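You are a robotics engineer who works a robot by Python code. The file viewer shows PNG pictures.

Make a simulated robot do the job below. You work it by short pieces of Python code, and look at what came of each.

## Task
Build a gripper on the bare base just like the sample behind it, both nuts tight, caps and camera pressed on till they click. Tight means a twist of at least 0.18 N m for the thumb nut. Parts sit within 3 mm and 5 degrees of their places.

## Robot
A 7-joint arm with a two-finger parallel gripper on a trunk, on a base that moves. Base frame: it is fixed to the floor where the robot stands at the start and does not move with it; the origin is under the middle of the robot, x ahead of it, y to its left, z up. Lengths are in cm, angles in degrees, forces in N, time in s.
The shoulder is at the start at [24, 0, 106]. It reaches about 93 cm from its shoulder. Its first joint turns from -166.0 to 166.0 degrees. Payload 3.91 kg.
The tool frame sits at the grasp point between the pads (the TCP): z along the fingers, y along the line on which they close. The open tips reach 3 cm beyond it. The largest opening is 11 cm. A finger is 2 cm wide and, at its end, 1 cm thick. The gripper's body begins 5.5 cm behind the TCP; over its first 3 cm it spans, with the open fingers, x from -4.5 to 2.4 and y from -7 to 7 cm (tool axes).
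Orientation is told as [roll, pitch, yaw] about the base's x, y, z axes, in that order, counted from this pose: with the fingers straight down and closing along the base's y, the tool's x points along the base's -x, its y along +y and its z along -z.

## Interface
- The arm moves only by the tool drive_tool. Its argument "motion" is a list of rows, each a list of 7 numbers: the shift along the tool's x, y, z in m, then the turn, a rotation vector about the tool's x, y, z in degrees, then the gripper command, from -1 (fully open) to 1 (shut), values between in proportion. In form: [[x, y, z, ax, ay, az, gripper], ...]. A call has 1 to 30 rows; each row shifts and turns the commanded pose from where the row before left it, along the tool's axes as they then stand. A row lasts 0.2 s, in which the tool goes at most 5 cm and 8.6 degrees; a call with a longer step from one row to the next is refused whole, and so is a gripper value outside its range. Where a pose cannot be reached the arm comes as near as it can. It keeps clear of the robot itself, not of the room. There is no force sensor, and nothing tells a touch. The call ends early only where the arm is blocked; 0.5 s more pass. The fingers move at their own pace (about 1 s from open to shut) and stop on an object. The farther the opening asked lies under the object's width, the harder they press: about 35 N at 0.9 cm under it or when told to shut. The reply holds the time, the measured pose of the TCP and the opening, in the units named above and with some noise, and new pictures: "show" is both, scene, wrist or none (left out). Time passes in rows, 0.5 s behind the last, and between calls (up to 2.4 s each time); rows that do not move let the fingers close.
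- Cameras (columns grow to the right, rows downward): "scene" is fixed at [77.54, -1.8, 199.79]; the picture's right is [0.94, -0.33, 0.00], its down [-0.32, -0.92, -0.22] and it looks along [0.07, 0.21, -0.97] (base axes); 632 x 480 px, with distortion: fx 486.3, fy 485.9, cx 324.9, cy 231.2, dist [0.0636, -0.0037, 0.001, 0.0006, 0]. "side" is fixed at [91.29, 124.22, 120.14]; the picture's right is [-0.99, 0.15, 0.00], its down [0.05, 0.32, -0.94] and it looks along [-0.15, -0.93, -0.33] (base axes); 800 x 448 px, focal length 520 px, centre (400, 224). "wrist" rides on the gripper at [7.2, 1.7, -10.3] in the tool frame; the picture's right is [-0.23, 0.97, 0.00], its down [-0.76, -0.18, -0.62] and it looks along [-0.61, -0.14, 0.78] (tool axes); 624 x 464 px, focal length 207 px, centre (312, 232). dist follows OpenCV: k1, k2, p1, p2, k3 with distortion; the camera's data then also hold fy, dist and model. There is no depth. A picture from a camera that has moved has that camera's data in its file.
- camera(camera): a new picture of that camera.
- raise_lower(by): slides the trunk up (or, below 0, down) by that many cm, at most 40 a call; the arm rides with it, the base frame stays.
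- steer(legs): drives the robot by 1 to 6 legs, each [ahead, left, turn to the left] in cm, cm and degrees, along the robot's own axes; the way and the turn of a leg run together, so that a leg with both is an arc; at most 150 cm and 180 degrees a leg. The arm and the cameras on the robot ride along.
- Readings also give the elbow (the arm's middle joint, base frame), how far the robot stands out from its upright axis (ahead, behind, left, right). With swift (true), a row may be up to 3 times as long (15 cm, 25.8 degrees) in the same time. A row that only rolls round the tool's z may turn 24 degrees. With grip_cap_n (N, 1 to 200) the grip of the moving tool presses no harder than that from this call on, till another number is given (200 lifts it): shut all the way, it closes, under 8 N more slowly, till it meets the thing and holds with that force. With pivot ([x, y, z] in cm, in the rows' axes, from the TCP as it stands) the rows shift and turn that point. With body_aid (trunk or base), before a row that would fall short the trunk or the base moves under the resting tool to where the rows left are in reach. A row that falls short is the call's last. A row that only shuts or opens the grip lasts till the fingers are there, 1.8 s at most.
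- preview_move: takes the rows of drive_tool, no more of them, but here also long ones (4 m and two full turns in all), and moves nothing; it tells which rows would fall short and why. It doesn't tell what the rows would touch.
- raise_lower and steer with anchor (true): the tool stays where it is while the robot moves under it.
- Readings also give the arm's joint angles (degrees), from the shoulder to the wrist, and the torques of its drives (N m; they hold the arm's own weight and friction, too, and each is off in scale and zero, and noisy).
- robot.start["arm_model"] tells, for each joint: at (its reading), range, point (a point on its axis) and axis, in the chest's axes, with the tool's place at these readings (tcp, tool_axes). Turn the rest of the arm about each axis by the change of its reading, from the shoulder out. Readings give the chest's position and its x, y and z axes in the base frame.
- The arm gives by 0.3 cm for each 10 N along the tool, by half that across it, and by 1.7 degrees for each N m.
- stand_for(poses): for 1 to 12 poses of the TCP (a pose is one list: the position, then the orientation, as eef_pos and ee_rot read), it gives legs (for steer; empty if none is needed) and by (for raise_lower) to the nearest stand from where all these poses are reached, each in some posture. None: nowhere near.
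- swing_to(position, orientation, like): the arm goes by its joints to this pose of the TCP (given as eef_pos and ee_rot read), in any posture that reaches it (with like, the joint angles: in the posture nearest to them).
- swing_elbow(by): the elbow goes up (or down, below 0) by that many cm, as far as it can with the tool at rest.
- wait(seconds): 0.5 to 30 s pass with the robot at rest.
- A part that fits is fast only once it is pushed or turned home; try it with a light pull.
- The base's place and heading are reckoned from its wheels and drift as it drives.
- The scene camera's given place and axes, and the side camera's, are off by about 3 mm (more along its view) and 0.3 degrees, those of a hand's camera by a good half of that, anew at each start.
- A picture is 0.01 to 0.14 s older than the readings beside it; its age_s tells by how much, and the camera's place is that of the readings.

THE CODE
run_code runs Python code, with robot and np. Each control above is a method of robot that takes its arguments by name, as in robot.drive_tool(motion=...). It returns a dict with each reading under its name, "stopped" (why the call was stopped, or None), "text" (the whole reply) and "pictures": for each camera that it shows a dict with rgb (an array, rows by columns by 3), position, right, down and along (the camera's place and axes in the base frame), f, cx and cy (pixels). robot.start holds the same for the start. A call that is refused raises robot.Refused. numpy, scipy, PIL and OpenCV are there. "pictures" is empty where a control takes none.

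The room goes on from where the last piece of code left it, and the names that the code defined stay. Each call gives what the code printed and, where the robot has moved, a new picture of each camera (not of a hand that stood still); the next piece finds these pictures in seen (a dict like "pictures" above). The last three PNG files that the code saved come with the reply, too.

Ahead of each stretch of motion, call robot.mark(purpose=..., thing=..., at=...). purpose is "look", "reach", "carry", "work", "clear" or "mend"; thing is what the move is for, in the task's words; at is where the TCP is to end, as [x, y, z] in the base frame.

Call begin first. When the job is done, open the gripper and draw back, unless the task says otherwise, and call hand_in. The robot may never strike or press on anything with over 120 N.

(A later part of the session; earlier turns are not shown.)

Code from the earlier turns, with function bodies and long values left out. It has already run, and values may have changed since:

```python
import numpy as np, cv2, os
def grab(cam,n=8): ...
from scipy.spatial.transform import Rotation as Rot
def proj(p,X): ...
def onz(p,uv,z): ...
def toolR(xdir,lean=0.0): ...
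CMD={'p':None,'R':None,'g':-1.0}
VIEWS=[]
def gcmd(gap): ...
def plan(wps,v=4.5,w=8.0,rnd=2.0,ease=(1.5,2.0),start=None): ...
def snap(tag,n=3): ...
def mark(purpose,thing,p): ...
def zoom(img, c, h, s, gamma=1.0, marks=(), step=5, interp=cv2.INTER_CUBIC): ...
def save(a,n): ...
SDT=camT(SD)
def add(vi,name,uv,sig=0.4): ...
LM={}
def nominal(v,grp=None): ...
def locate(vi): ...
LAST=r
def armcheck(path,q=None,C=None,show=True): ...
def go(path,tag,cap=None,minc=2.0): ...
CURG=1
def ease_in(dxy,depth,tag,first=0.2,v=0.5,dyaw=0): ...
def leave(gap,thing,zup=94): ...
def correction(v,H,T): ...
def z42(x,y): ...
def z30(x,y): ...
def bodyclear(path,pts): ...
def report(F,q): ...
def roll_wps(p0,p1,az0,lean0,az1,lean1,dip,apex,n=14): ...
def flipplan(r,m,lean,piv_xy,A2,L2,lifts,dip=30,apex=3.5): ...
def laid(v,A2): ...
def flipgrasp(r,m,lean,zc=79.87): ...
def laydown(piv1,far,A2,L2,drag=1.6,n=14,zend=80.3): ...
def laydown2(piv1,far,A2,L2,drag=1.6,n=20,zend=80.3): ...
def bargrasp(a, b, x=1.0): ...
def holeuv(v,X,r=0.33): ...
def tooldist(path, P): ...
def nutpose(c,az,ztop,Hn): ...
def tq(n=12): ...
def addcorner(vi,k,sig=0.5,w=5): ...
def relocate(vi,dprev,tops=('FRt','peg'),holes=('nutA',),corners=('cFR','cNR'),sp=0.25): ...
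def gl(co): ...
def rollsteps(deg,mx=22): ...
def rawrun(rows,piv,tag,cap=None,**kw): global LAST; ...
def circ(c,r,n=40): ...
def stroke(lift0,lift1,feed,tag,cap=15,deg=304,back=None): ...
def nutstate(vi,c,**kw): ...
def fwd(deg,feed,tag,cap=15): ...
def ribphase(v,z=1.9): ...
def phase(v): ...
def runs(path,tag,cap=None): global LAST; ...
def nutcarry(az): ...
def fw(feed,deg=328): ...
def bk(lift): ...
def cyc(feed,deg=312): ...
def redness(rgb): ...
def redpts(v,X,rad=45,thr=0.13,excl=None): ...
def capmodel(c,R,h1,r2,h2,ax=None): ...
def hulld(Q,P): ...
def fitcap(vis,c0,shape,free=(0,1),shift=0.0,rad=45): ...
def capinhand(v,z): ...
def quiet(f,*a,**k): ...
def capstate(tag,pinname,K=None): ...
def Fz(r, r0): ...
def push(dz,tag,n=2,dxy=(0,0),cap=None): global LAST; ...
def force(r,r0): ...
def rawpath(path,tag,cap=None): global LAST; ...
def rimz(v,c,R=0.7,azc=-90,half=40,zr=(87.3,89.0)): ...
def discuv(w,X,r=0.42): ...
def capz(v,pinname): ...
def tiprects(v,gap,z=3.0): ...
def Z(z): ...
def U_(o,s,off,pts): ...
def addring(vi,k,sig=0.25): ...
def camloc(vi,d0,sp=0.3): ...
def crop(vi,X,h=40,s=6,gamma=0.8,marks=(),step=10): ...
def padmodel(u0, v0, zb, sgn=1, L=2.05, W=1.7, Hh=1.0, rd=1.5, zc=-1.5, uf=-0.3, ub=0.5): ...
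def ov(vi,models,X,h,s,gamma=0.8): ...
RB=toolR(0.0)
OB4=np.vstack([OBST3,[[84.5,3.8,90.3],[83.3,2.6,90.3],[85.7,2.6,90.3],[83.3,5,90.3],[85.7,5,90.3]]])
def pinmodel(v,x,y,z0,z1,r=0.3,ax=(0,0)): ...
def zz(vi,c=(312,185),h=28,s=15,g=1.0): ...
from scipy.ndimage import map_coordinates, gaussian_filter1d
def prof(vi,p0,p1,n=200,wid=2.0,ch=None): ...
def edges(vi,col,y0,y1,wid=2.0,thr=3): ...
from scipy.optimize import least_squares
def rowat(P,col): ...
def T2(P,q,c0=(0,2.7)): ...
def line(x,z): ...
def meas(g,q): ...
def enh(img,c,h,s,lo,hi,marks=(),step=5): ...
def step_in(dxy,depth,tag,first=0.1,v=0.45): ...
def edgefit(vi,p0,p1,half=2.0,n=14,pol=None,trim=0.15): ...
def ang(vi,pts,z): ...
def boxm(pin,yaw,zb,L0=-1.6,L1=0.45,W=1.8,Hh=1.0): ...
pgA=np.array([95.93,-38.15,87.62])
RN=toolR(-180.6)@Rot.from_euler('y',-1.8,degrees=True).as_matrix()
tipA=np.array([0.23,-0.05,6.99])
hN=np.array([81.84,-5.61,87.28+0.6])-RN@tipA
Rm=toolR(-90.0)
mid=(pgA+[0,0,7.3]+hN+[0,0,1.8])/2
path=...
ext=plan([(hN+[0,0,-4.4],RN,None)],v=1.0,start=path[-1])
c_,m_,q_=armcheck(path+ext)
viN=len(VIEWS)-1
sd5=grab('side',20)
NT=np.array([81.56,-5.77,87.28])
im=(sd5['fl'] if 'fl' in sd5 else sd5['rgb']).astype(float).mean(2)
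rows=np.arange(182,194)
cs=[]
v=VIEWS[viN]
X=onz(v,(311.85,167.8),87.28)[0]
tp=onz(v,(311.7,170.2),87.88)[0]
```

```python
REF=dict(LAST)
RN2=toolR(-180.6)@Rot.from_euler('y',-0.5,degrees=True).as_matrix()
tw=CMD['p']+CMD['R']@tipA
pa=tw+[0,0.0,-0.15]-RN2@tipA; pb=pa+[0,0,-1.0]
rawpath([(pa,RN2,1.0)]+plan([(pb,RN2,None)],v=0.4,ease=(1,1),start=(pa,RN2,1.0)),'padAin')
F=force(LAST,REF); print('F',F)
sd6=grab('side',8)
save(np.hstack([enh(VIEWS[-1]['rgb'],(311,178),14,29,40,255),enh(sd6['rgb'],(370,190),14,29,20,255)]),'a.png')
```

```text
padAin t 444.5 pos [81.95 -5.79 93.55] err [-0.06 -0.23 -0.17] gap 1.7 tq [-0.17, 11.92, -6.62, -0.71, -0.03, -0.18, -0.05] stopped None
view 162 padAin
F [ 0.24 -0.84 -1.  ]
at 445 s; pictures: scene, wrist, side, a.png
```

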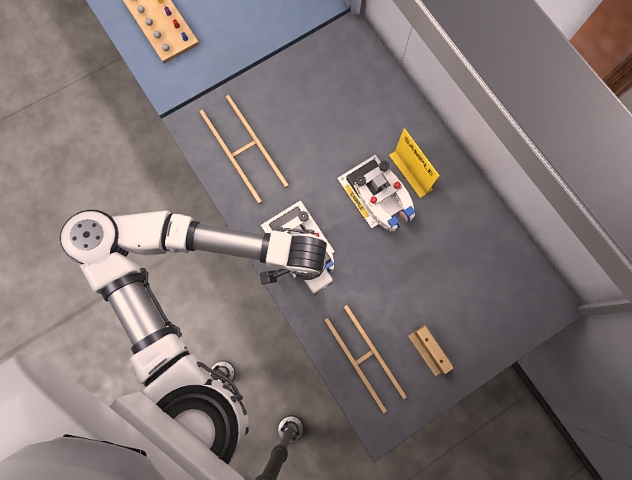

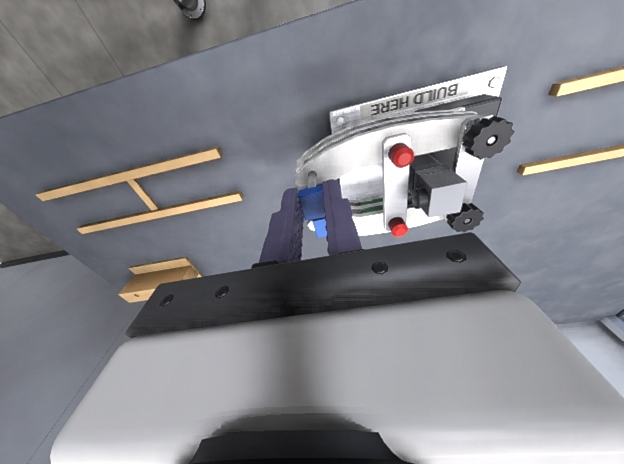

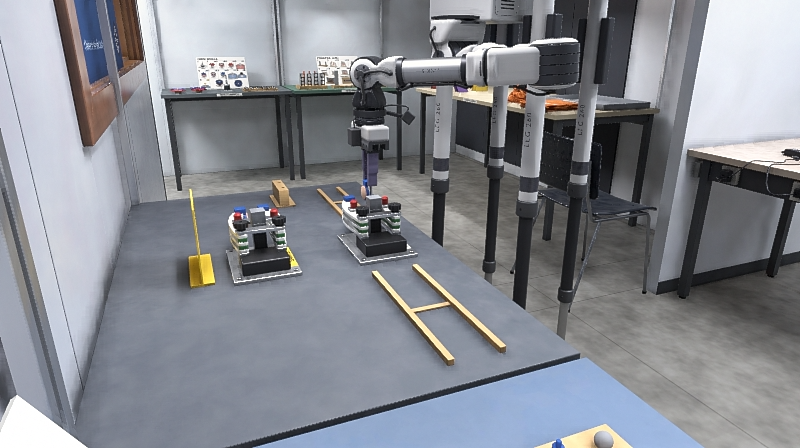

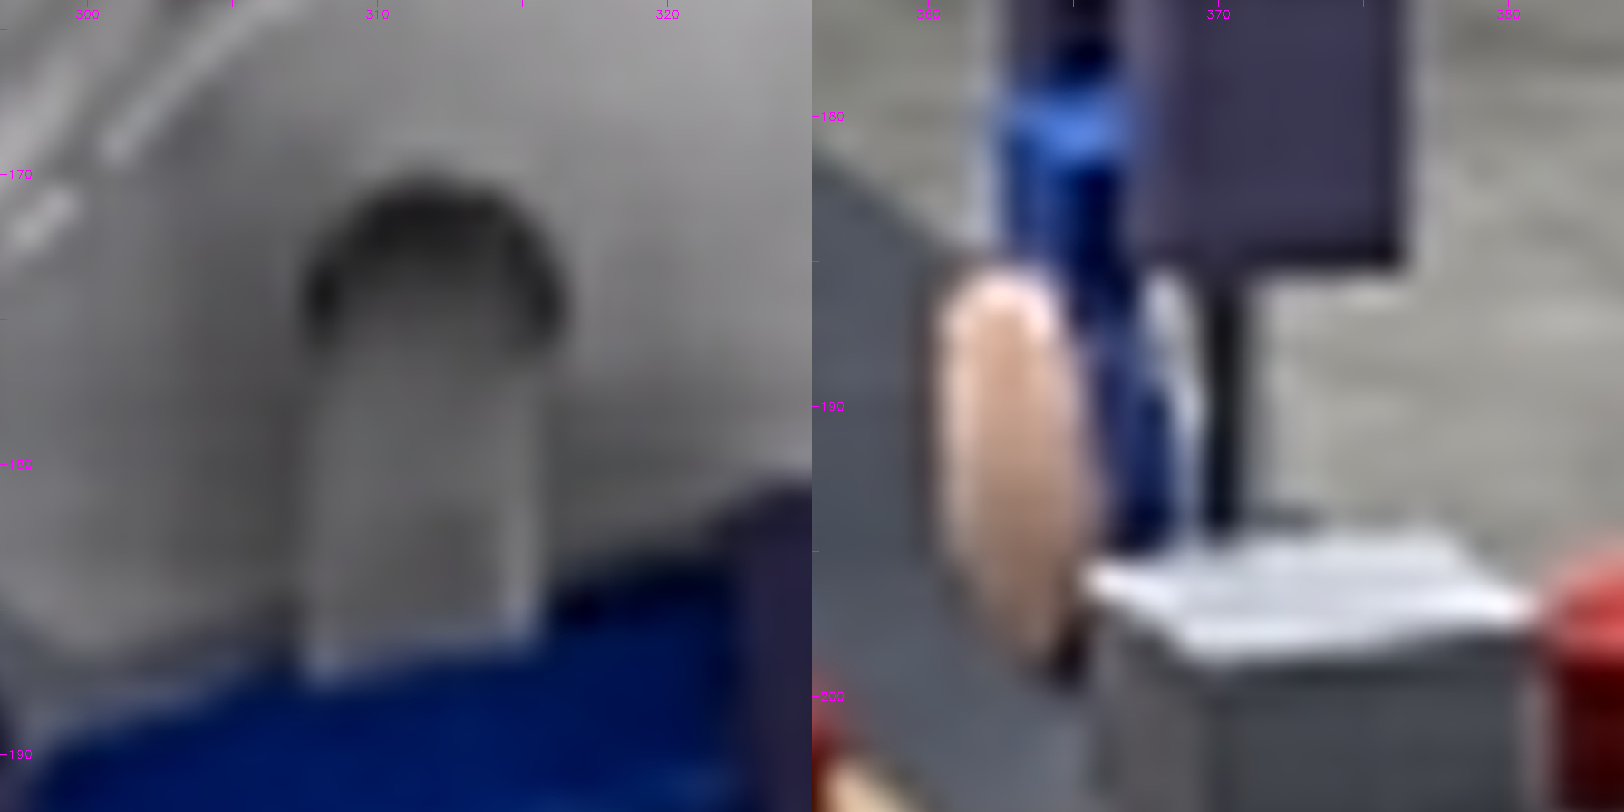

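```python
F=step_in(np.array([-0.02,0.0]),1.3,'padAin2',v=0.5)
if abs(F[2])<6 and np.hypot(F[0],F[1])<8:
    F=step_in(np.array([0.0,0.0]),1.5,'padAin3',v=0.5)
    if abs(F[2])<6 and np.hypot(F[0],F[1])<8:
        F=step_in(np.array([0.0,0.0]),0.5,'padAin4',v=0.3)
print(CMD['p'])
print(edges(len(VIEWS)-1,311,182,228,thr=12),edges(len(VIEWS)-1,319,179,198,1.0,thr=12))
save(enh(VIEWS[-1]['rgb'],(311,198),35,11.6,20,230),'a.png')
```

```text
padAin2 t 445.7 pos [81.92 -5.7  92.28] err [-0.07 -0.14 -0.14] gap 1.7 tq [0.06, 12.71, -7.29, -0.64, -0.04, -0.17, -0.07] stopped None
view 163 padAin2
   F [ 0.01 -0.74  1.96]
padAin3 t 446.9 pos [81.89 -5.75 90.78] err [-0.1  -0.19 -0.14] gap 1.7 tq [0.17, 11.55, -7.47, -0.93, 0.49, -0.97, 0.01] stopped None
view 164 padAin3
   F [ 3.23 -1.66 -0.67]
padAin4 t 447.9 pos [81.89 -5.73 90.35] err [-0.1  -0.16 -0.07] gap 1.7 tq [1.09, 11.57, -6.54, -0.73, 0.39, -0.76, -0.12] stopped None
view 165 padAin4
   F [ 3.16 -2.6  -3.01]
[81.99 -5.56 90.42]
[(np.float64(186.91), np.float64(68.0)), (np.float64(188.71), np.float64(13.5)), (np.float64(219.38), np.float64(54.3))] [(np.float64(179.7), np.float64(12.6)), (np.float64(181.21), np.float64(13.8)), (np.float64(185.33), np.float64(63.5)), (np.float64(187.04), np.float64(12.7)), (np.float64(190.36), np.float64(15.0))]
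at 448 s; pictures: scene, wrist, side, a.png
```

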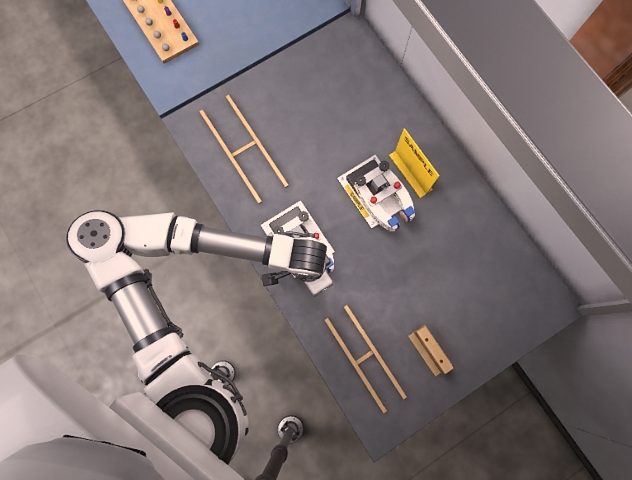

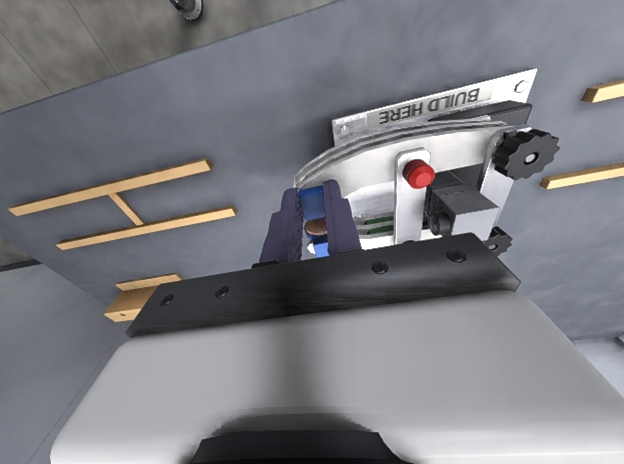

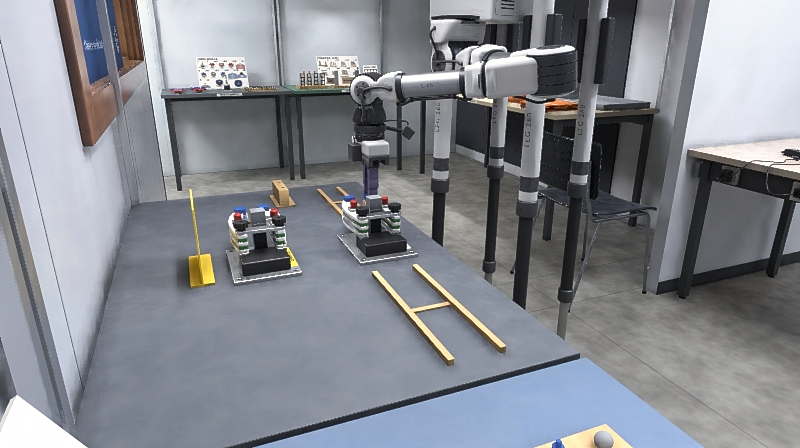

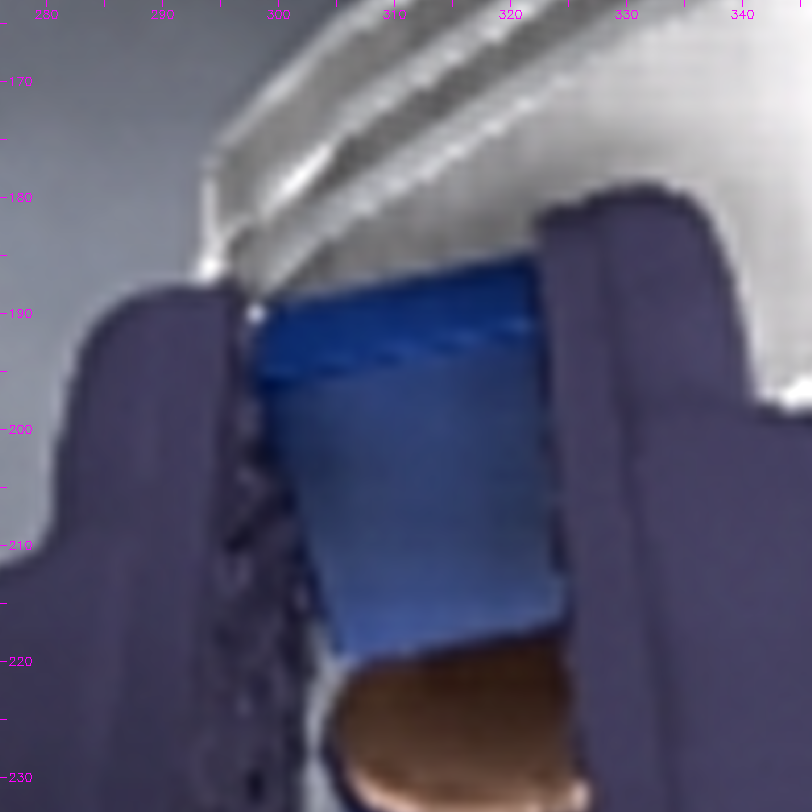

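```python
c=CMD['p'].copy(); R=CMD['R'].copy()
mark('clear','near pad',Z(97))
v=rawpath([(Z(90.42),R,gcmd(3.4))],'padAopen')
viO=len(VIEWS)-1
path=plan([(Z(94.0),R,None),(Z(97.0)+[1.5,-1.5,0],R,gcmd(6))],v=2.5,rnd=1.0)
print(np.round([np.r_[p[0],p[2]] for p in path],2))
go(path,'final1')
v=nominal(snap('final1',12),CURG); viF=len(VIEWS)-1
save(enh(VIEWS[viO]['rgb'],(311,205),40,10,10,240),'a.png')
save(zoom(v['rgb'],(380,175),(130,90),6,0.9,(),20),'b.png')
```

```text
padAopen t 448.7 pos [81.76 -5.75 90.47] err [-0.23 -0.19  0.05] gap 3.38 tq [-0.75, 11.8, -5.8, -0.11, 0.16, -0.01, -0.05] stopped None
view 166 padAopen
[[81.99 -5.56 91.14  0.38]
 [82.   -5.57 93.3   0.38]
 [82.61 -6.18 95.24 -0.09]
 [83.27 -6.84 96.56 -0.09]
 [83.49 -7.06 97.   -0.09]]
arm: clear upper/fore/wrist [27.52 14.14  7.64] elbow z 115.3..118.2 end 118.2 
     limit margins [87. 30. 50.  8. 69. 27. 34.] end q [-73.  94.  88. 137.  86.  88. 136.]
final1 rows 5 t 450.1 pos [83.44 -7.25 96.87] err [-0.05 -0.18 -0.13] [-0.2  0.1  0.4] gap 6.0 
   q [-72.9, 93.6, 87.9, 137.7, 86.1, 88.1, 135.0] tq [0.06, 12.68, -7.28, -1.72, 0.03, 0.02, -0.01] elbow [ 55.37  15.44 118.15] chestz 115.44
view 167 final1
at 450 s; pictures: scene, wrist, side, a.png, b.png
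```

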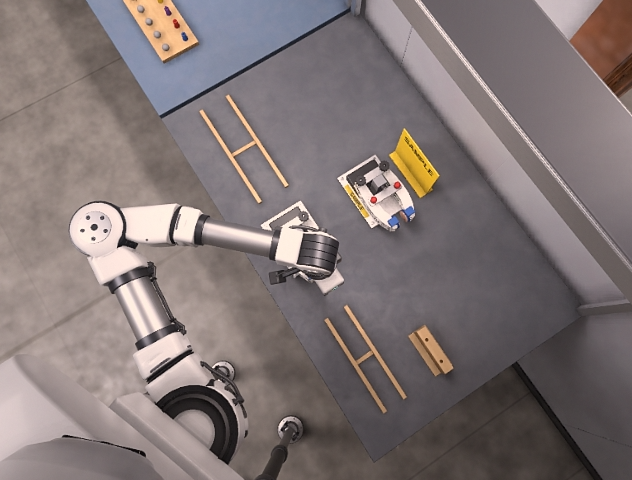

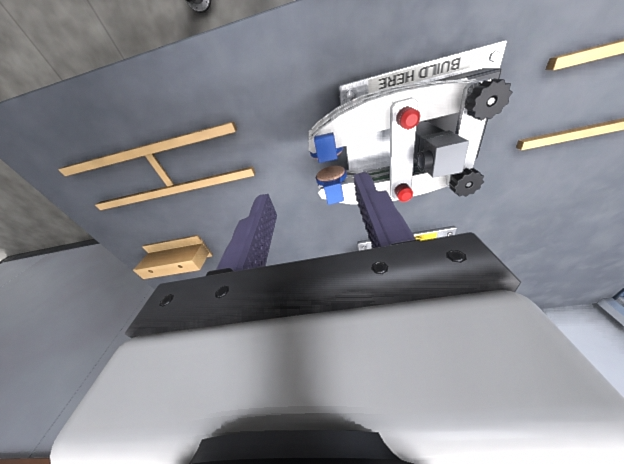

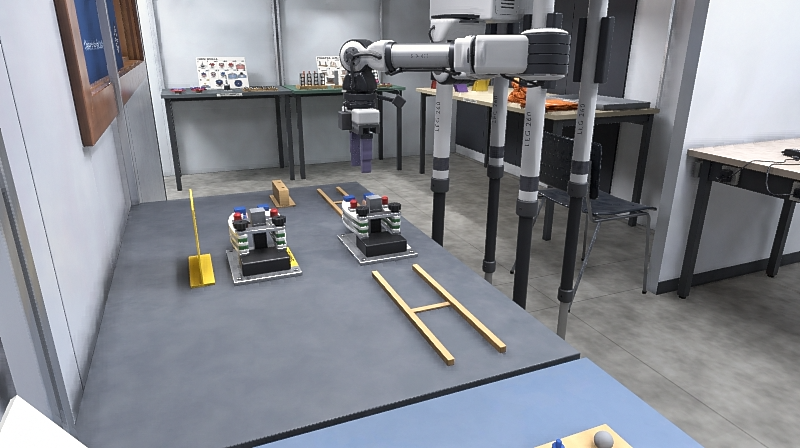

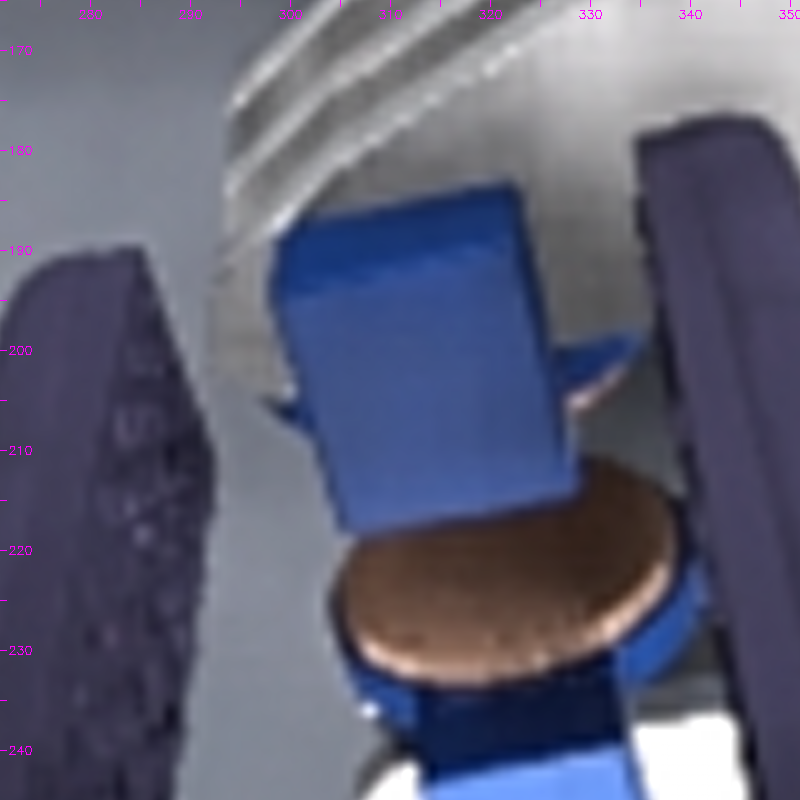

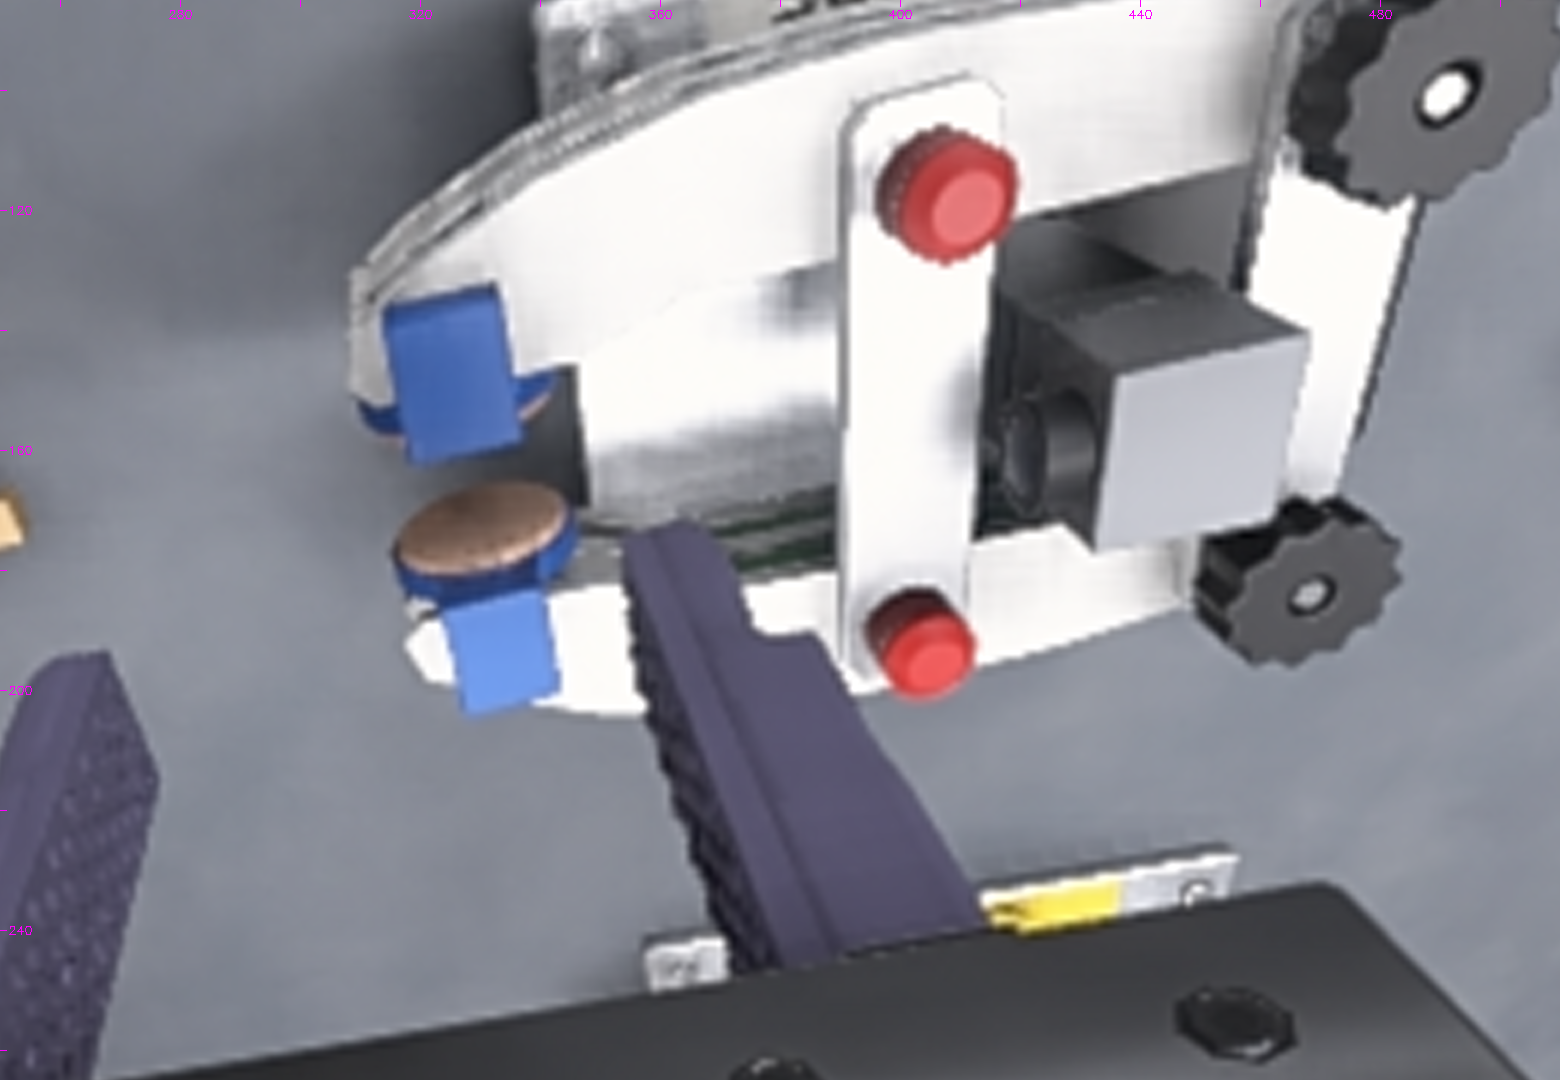

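```python
vi=viF; v=VIEWS[vi]
add(vi,'NRt',(491.3,100.6),0.3); add(vi,'FRt',(468.6,184.0),0.3); add(vi,'capN',(410.8,119.5),0.5); add(vi,'capF',(404.3,194.4),0.5); add(vi,'cNR',(506.0,40.5),1.5)
v['sp']=0.3; locate(vi)
def quad(c,z):
    P=np.array([onz(v,p,z)[0] for p in c]); 
    a=[np.degrees(np.arctan2(*(P[(i+1)%4]-P[i])[[1,0]])) for i in range(4)]
    return np.round(P.mean(0),2),np.round([(x+45)%90-45 for x in a],1),np.round([np.linalg.norm(P[(i+1)%4]-P[i]) for i in range(4)],2)
px=lambda x,y:(250+x/6,85+y/6)
print('near pad',quad([px(385,320),px(497,296),px(523,441),px(411,465)],88.28))
print('far pad',quad([px(445,611),px(544,592),px(560,694),px(464,716)],88.28))
print('cube',quad([px(1113,375),px(1309,332),px(1276,512),px(1095,551)],90.2))
sdF=grab('side',30)
a=zoom(sdF['rgb'],(264,243),(44,44),9,0.85,(),10); b=zoom(sdF['rgb'],(376,228),(44,44),9,0.85,(),10)
save(np.hstack([a,b]),'a.png')
ms=boxm((87.33,-5.8),-0.6,87.28)+boxm((81.5,-5.77),179.4,87.28)
save(zoom(v['rgb'],(330,168),(42,42),10,0.8,[proj(v,m) for m in ms],10),'b.png')
```

```text
locate 167 [-0.12 -0.21 -0.39 -0.08 -0.02  0.58] res {'NRt': [-0.4, -0.2], 'FRt': [-0.1, 0.0], 'capN': [0.5, -0.1], 'capF': [1.5, 1.8], 'cNR': [1.0, -1.3]}
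near pad (array([82.03, -5.73, 88.28]), array([-1.8,  1.1, -1. , -2.1]), array([1.6 , 2.1 , 1.72, 2.13]))
far pad (array([86.61, -5.77, 88.28]), array([-1.3, -0.2,  1.8, -1.8]), array([1.64, 1.96, 1.7 , 2.06]))
cube (array([84.56,  3.94, 90.2 ]), array([-0.3,  2.5,  0.7,  1.9]), array([2.38, 2.49, 2.4 , 2.53]))
at 450 s; pictures: a.png, b.png
```

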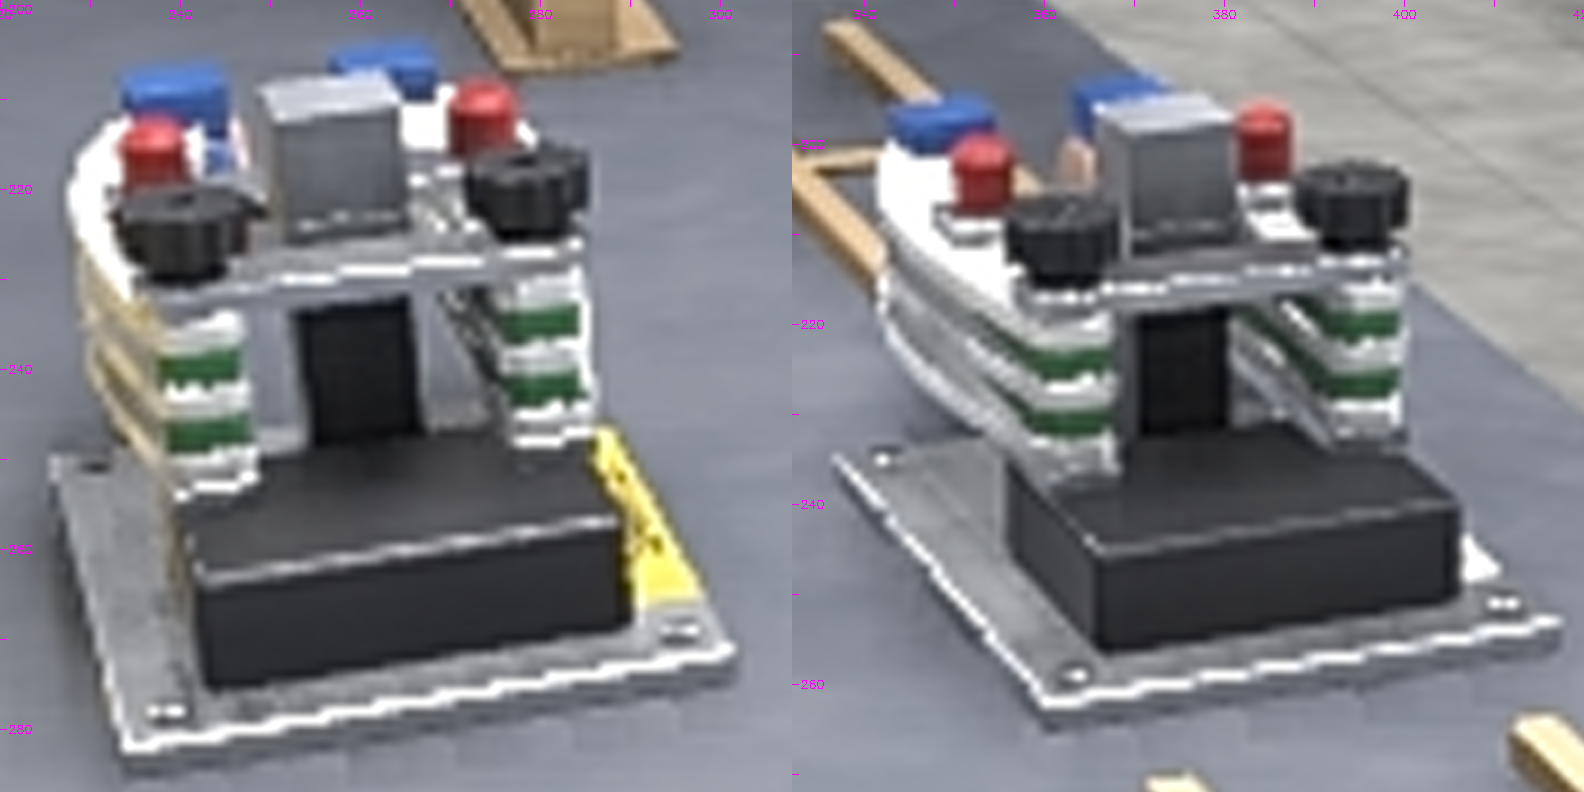

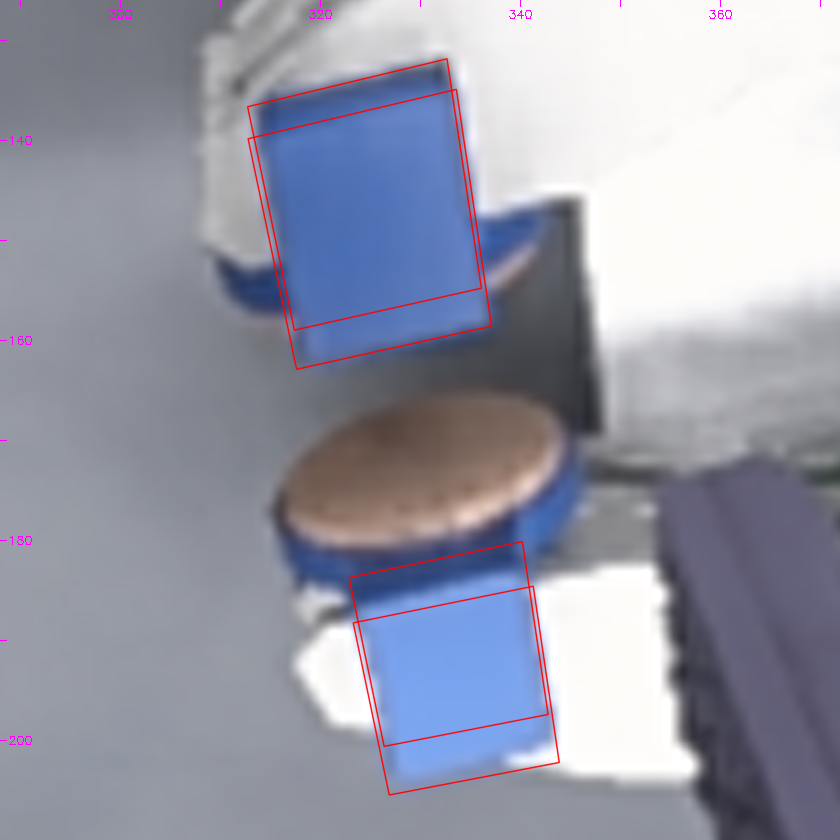

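```python
def model():
    ms=[m for m in boxm((87.3,-5.8),-0.6,87.28)[1:]+boxm((81.52,-5.77),179.4,87.28)[1:]]
    ms+=[circ([87.9,1.0,89.25],0.45),circ([81.07,1.07,89.25],0.45),circ([87.93,6.64,89.25],1.3),circ([81.13,6.69,89.25],1.3)]
    ms+=[np.array([[83.3,2.65,90.2],[85.75,2.65,90.2],[85.75,5.1,90.2],[83.3,5.1,90.2],[83.3,2.65,90.2]])]
    ms+=[np.array([LM['cFF'],LM['cFR'],LM['cNR']])]
    return ms
# sample offset from its base corners in the side picture
obs={'cFR':(233.7,282.0),'cNR':(301.8,270.6),'cFF':(225.5,249.6)}
obsB={'cFR':(359.6,262.2),'cNR':(417.8,252.8),'cFF':(336.3,234.4)}
off=np.mean([np.array(obsB[k])-proj(SDT,LM[k])[0] for k in obsB],0); print('off',off,[np.array(obsB[k])-proj(SDT,LM[k])[0] for k in obsB])
def tr(P,q):
    Rz=Rot.from_euler('z',q[2],degrees=True).as_matrix(); c0=np.array([84.5,3.9,0]); return (np.array(P)-c0)@Rz.T+c0+[q[0],q[1],0]
s=least_squares(lambda q:np.concatenate([proj(SDT,tr(LM[k],q))[0]+off-obs[k] for k in obs]),[23,-0.3,0]); print(s.x,s.fun)
o2=np.array([0.33,0.8])
a=zoom(sdF['rgb'],(258,220),(32,24),13,0.85,[proj(SDT,tr(m,s.x))+o2 for m in model()],10)
b=zoom(sdF['rgb'],(371,207),(32,24),13,0.85,[proj(SDT,m)+o2 for m in model()],10)
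save(np.hstack([a,b]),'a.png')
```

```text
off [-0.16 -0.22] [array([-0.43, -0.04]), array([ 0.33, -0.21]), array([-0.38, -0.41])]
[22.94 -0.33 -0.11] [-0.03 -0.23  0.13  0.27 -0.12 -0.07]
at 450 s; pictures: a.png
```

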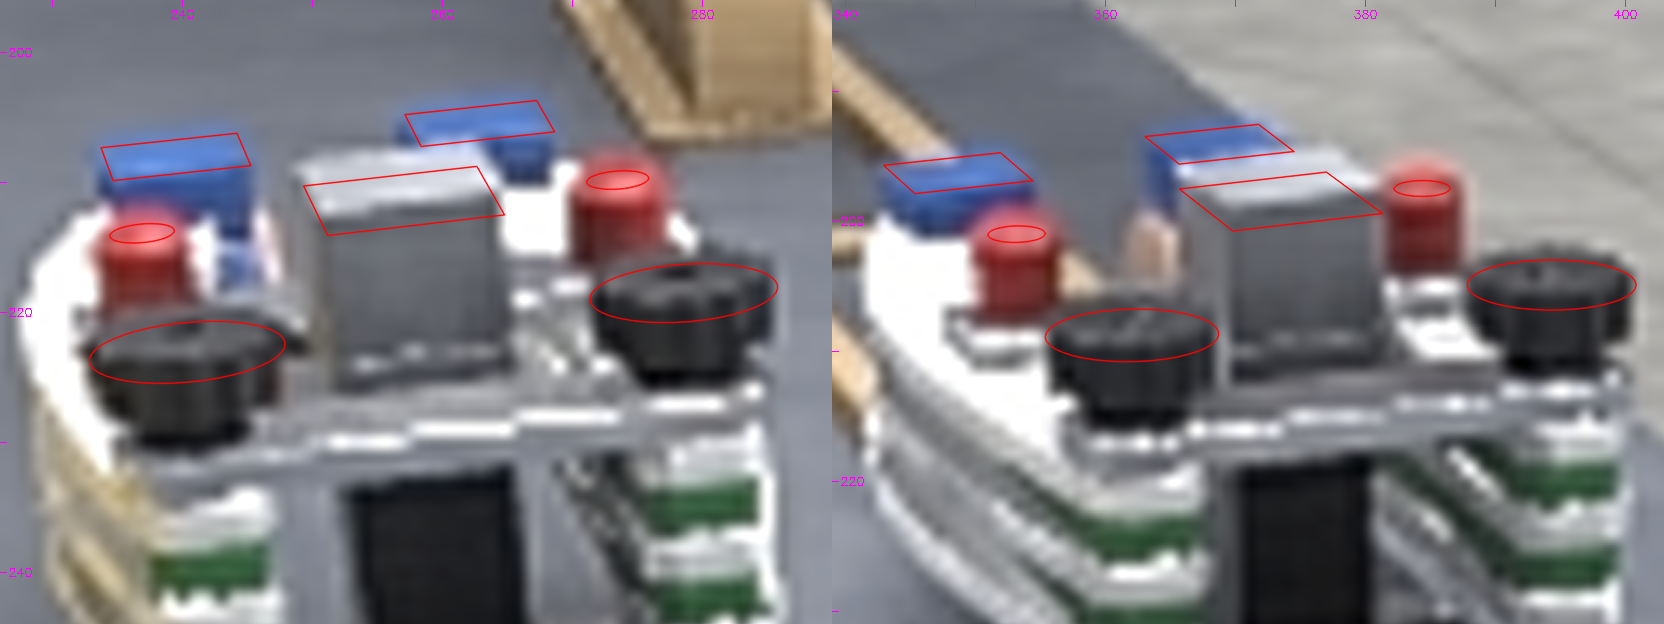

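```python
pe=np.array([86.0,-19.0,106.0])
mark('clear','gripper',pe)
path=plan([(pe,CMD['R'],-1.0)],v=3.5)
go(path,'final2')
scF=grab('scene',16)
save(zoom(scF['rgb'],(340,225),(95,75),7,0.9,(),20),'a.png')
```

```text
arm: clear upper/fore/wrist [26.71 20.69 14.19] elbow z 118.4..124.2 end 124.2 
     limit margins [93. 21. 61.  9. 79. 24. 38.] end q [-52. 103.  75. 135.  71.  91. 116.]
final2 rows 6 t 451.8 pos [ 86.04 -19.15 105.99] err [ 0.04 -0.15 -0.01] [-0.2  0.1  0.5] gap 10.94 
   q [-52.3, 102.5, 74.7, 134.7, 70.8, 91.3, 115.4] tq [0.06, 11.85, -6.59, -3.4, 0.17, -0.02, -0.06] elbow [ 67.15  11.75 124.11] chestz 115.44
at 452 s; pictures: scene, wrist, side, a.png
```

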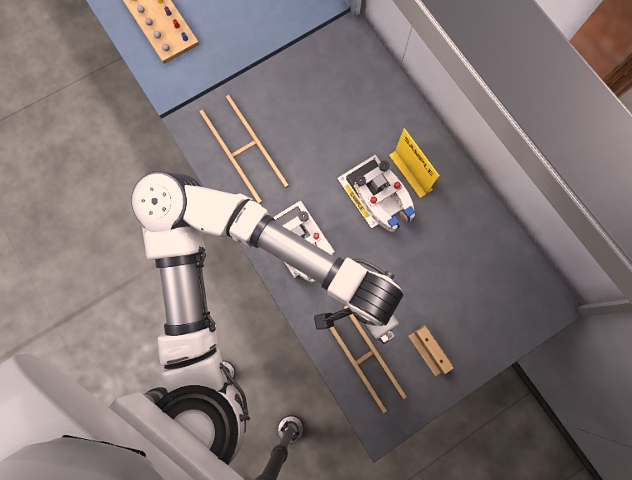

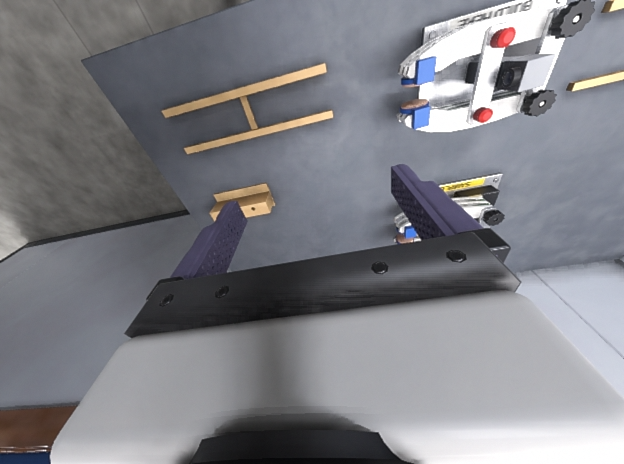

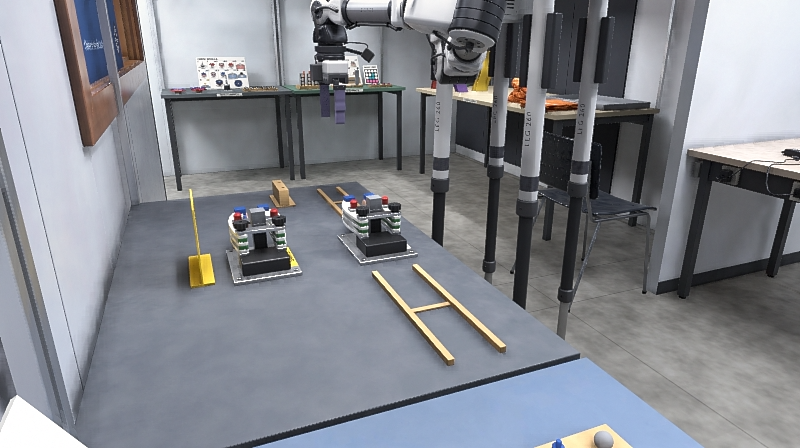

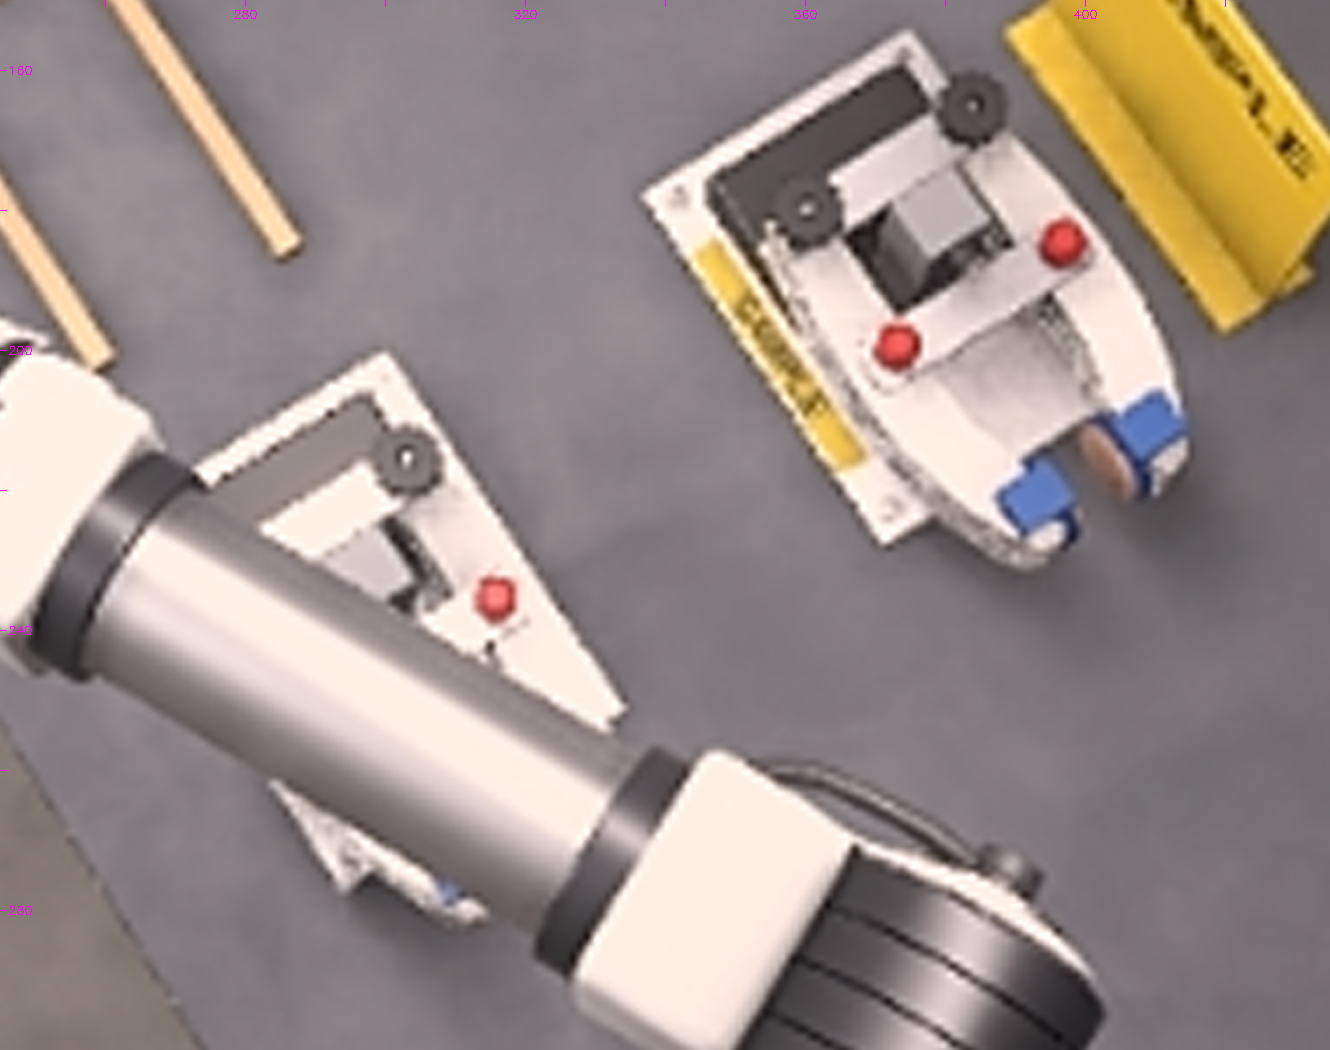

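Request:
hand_in()

```text
Handed in.
```

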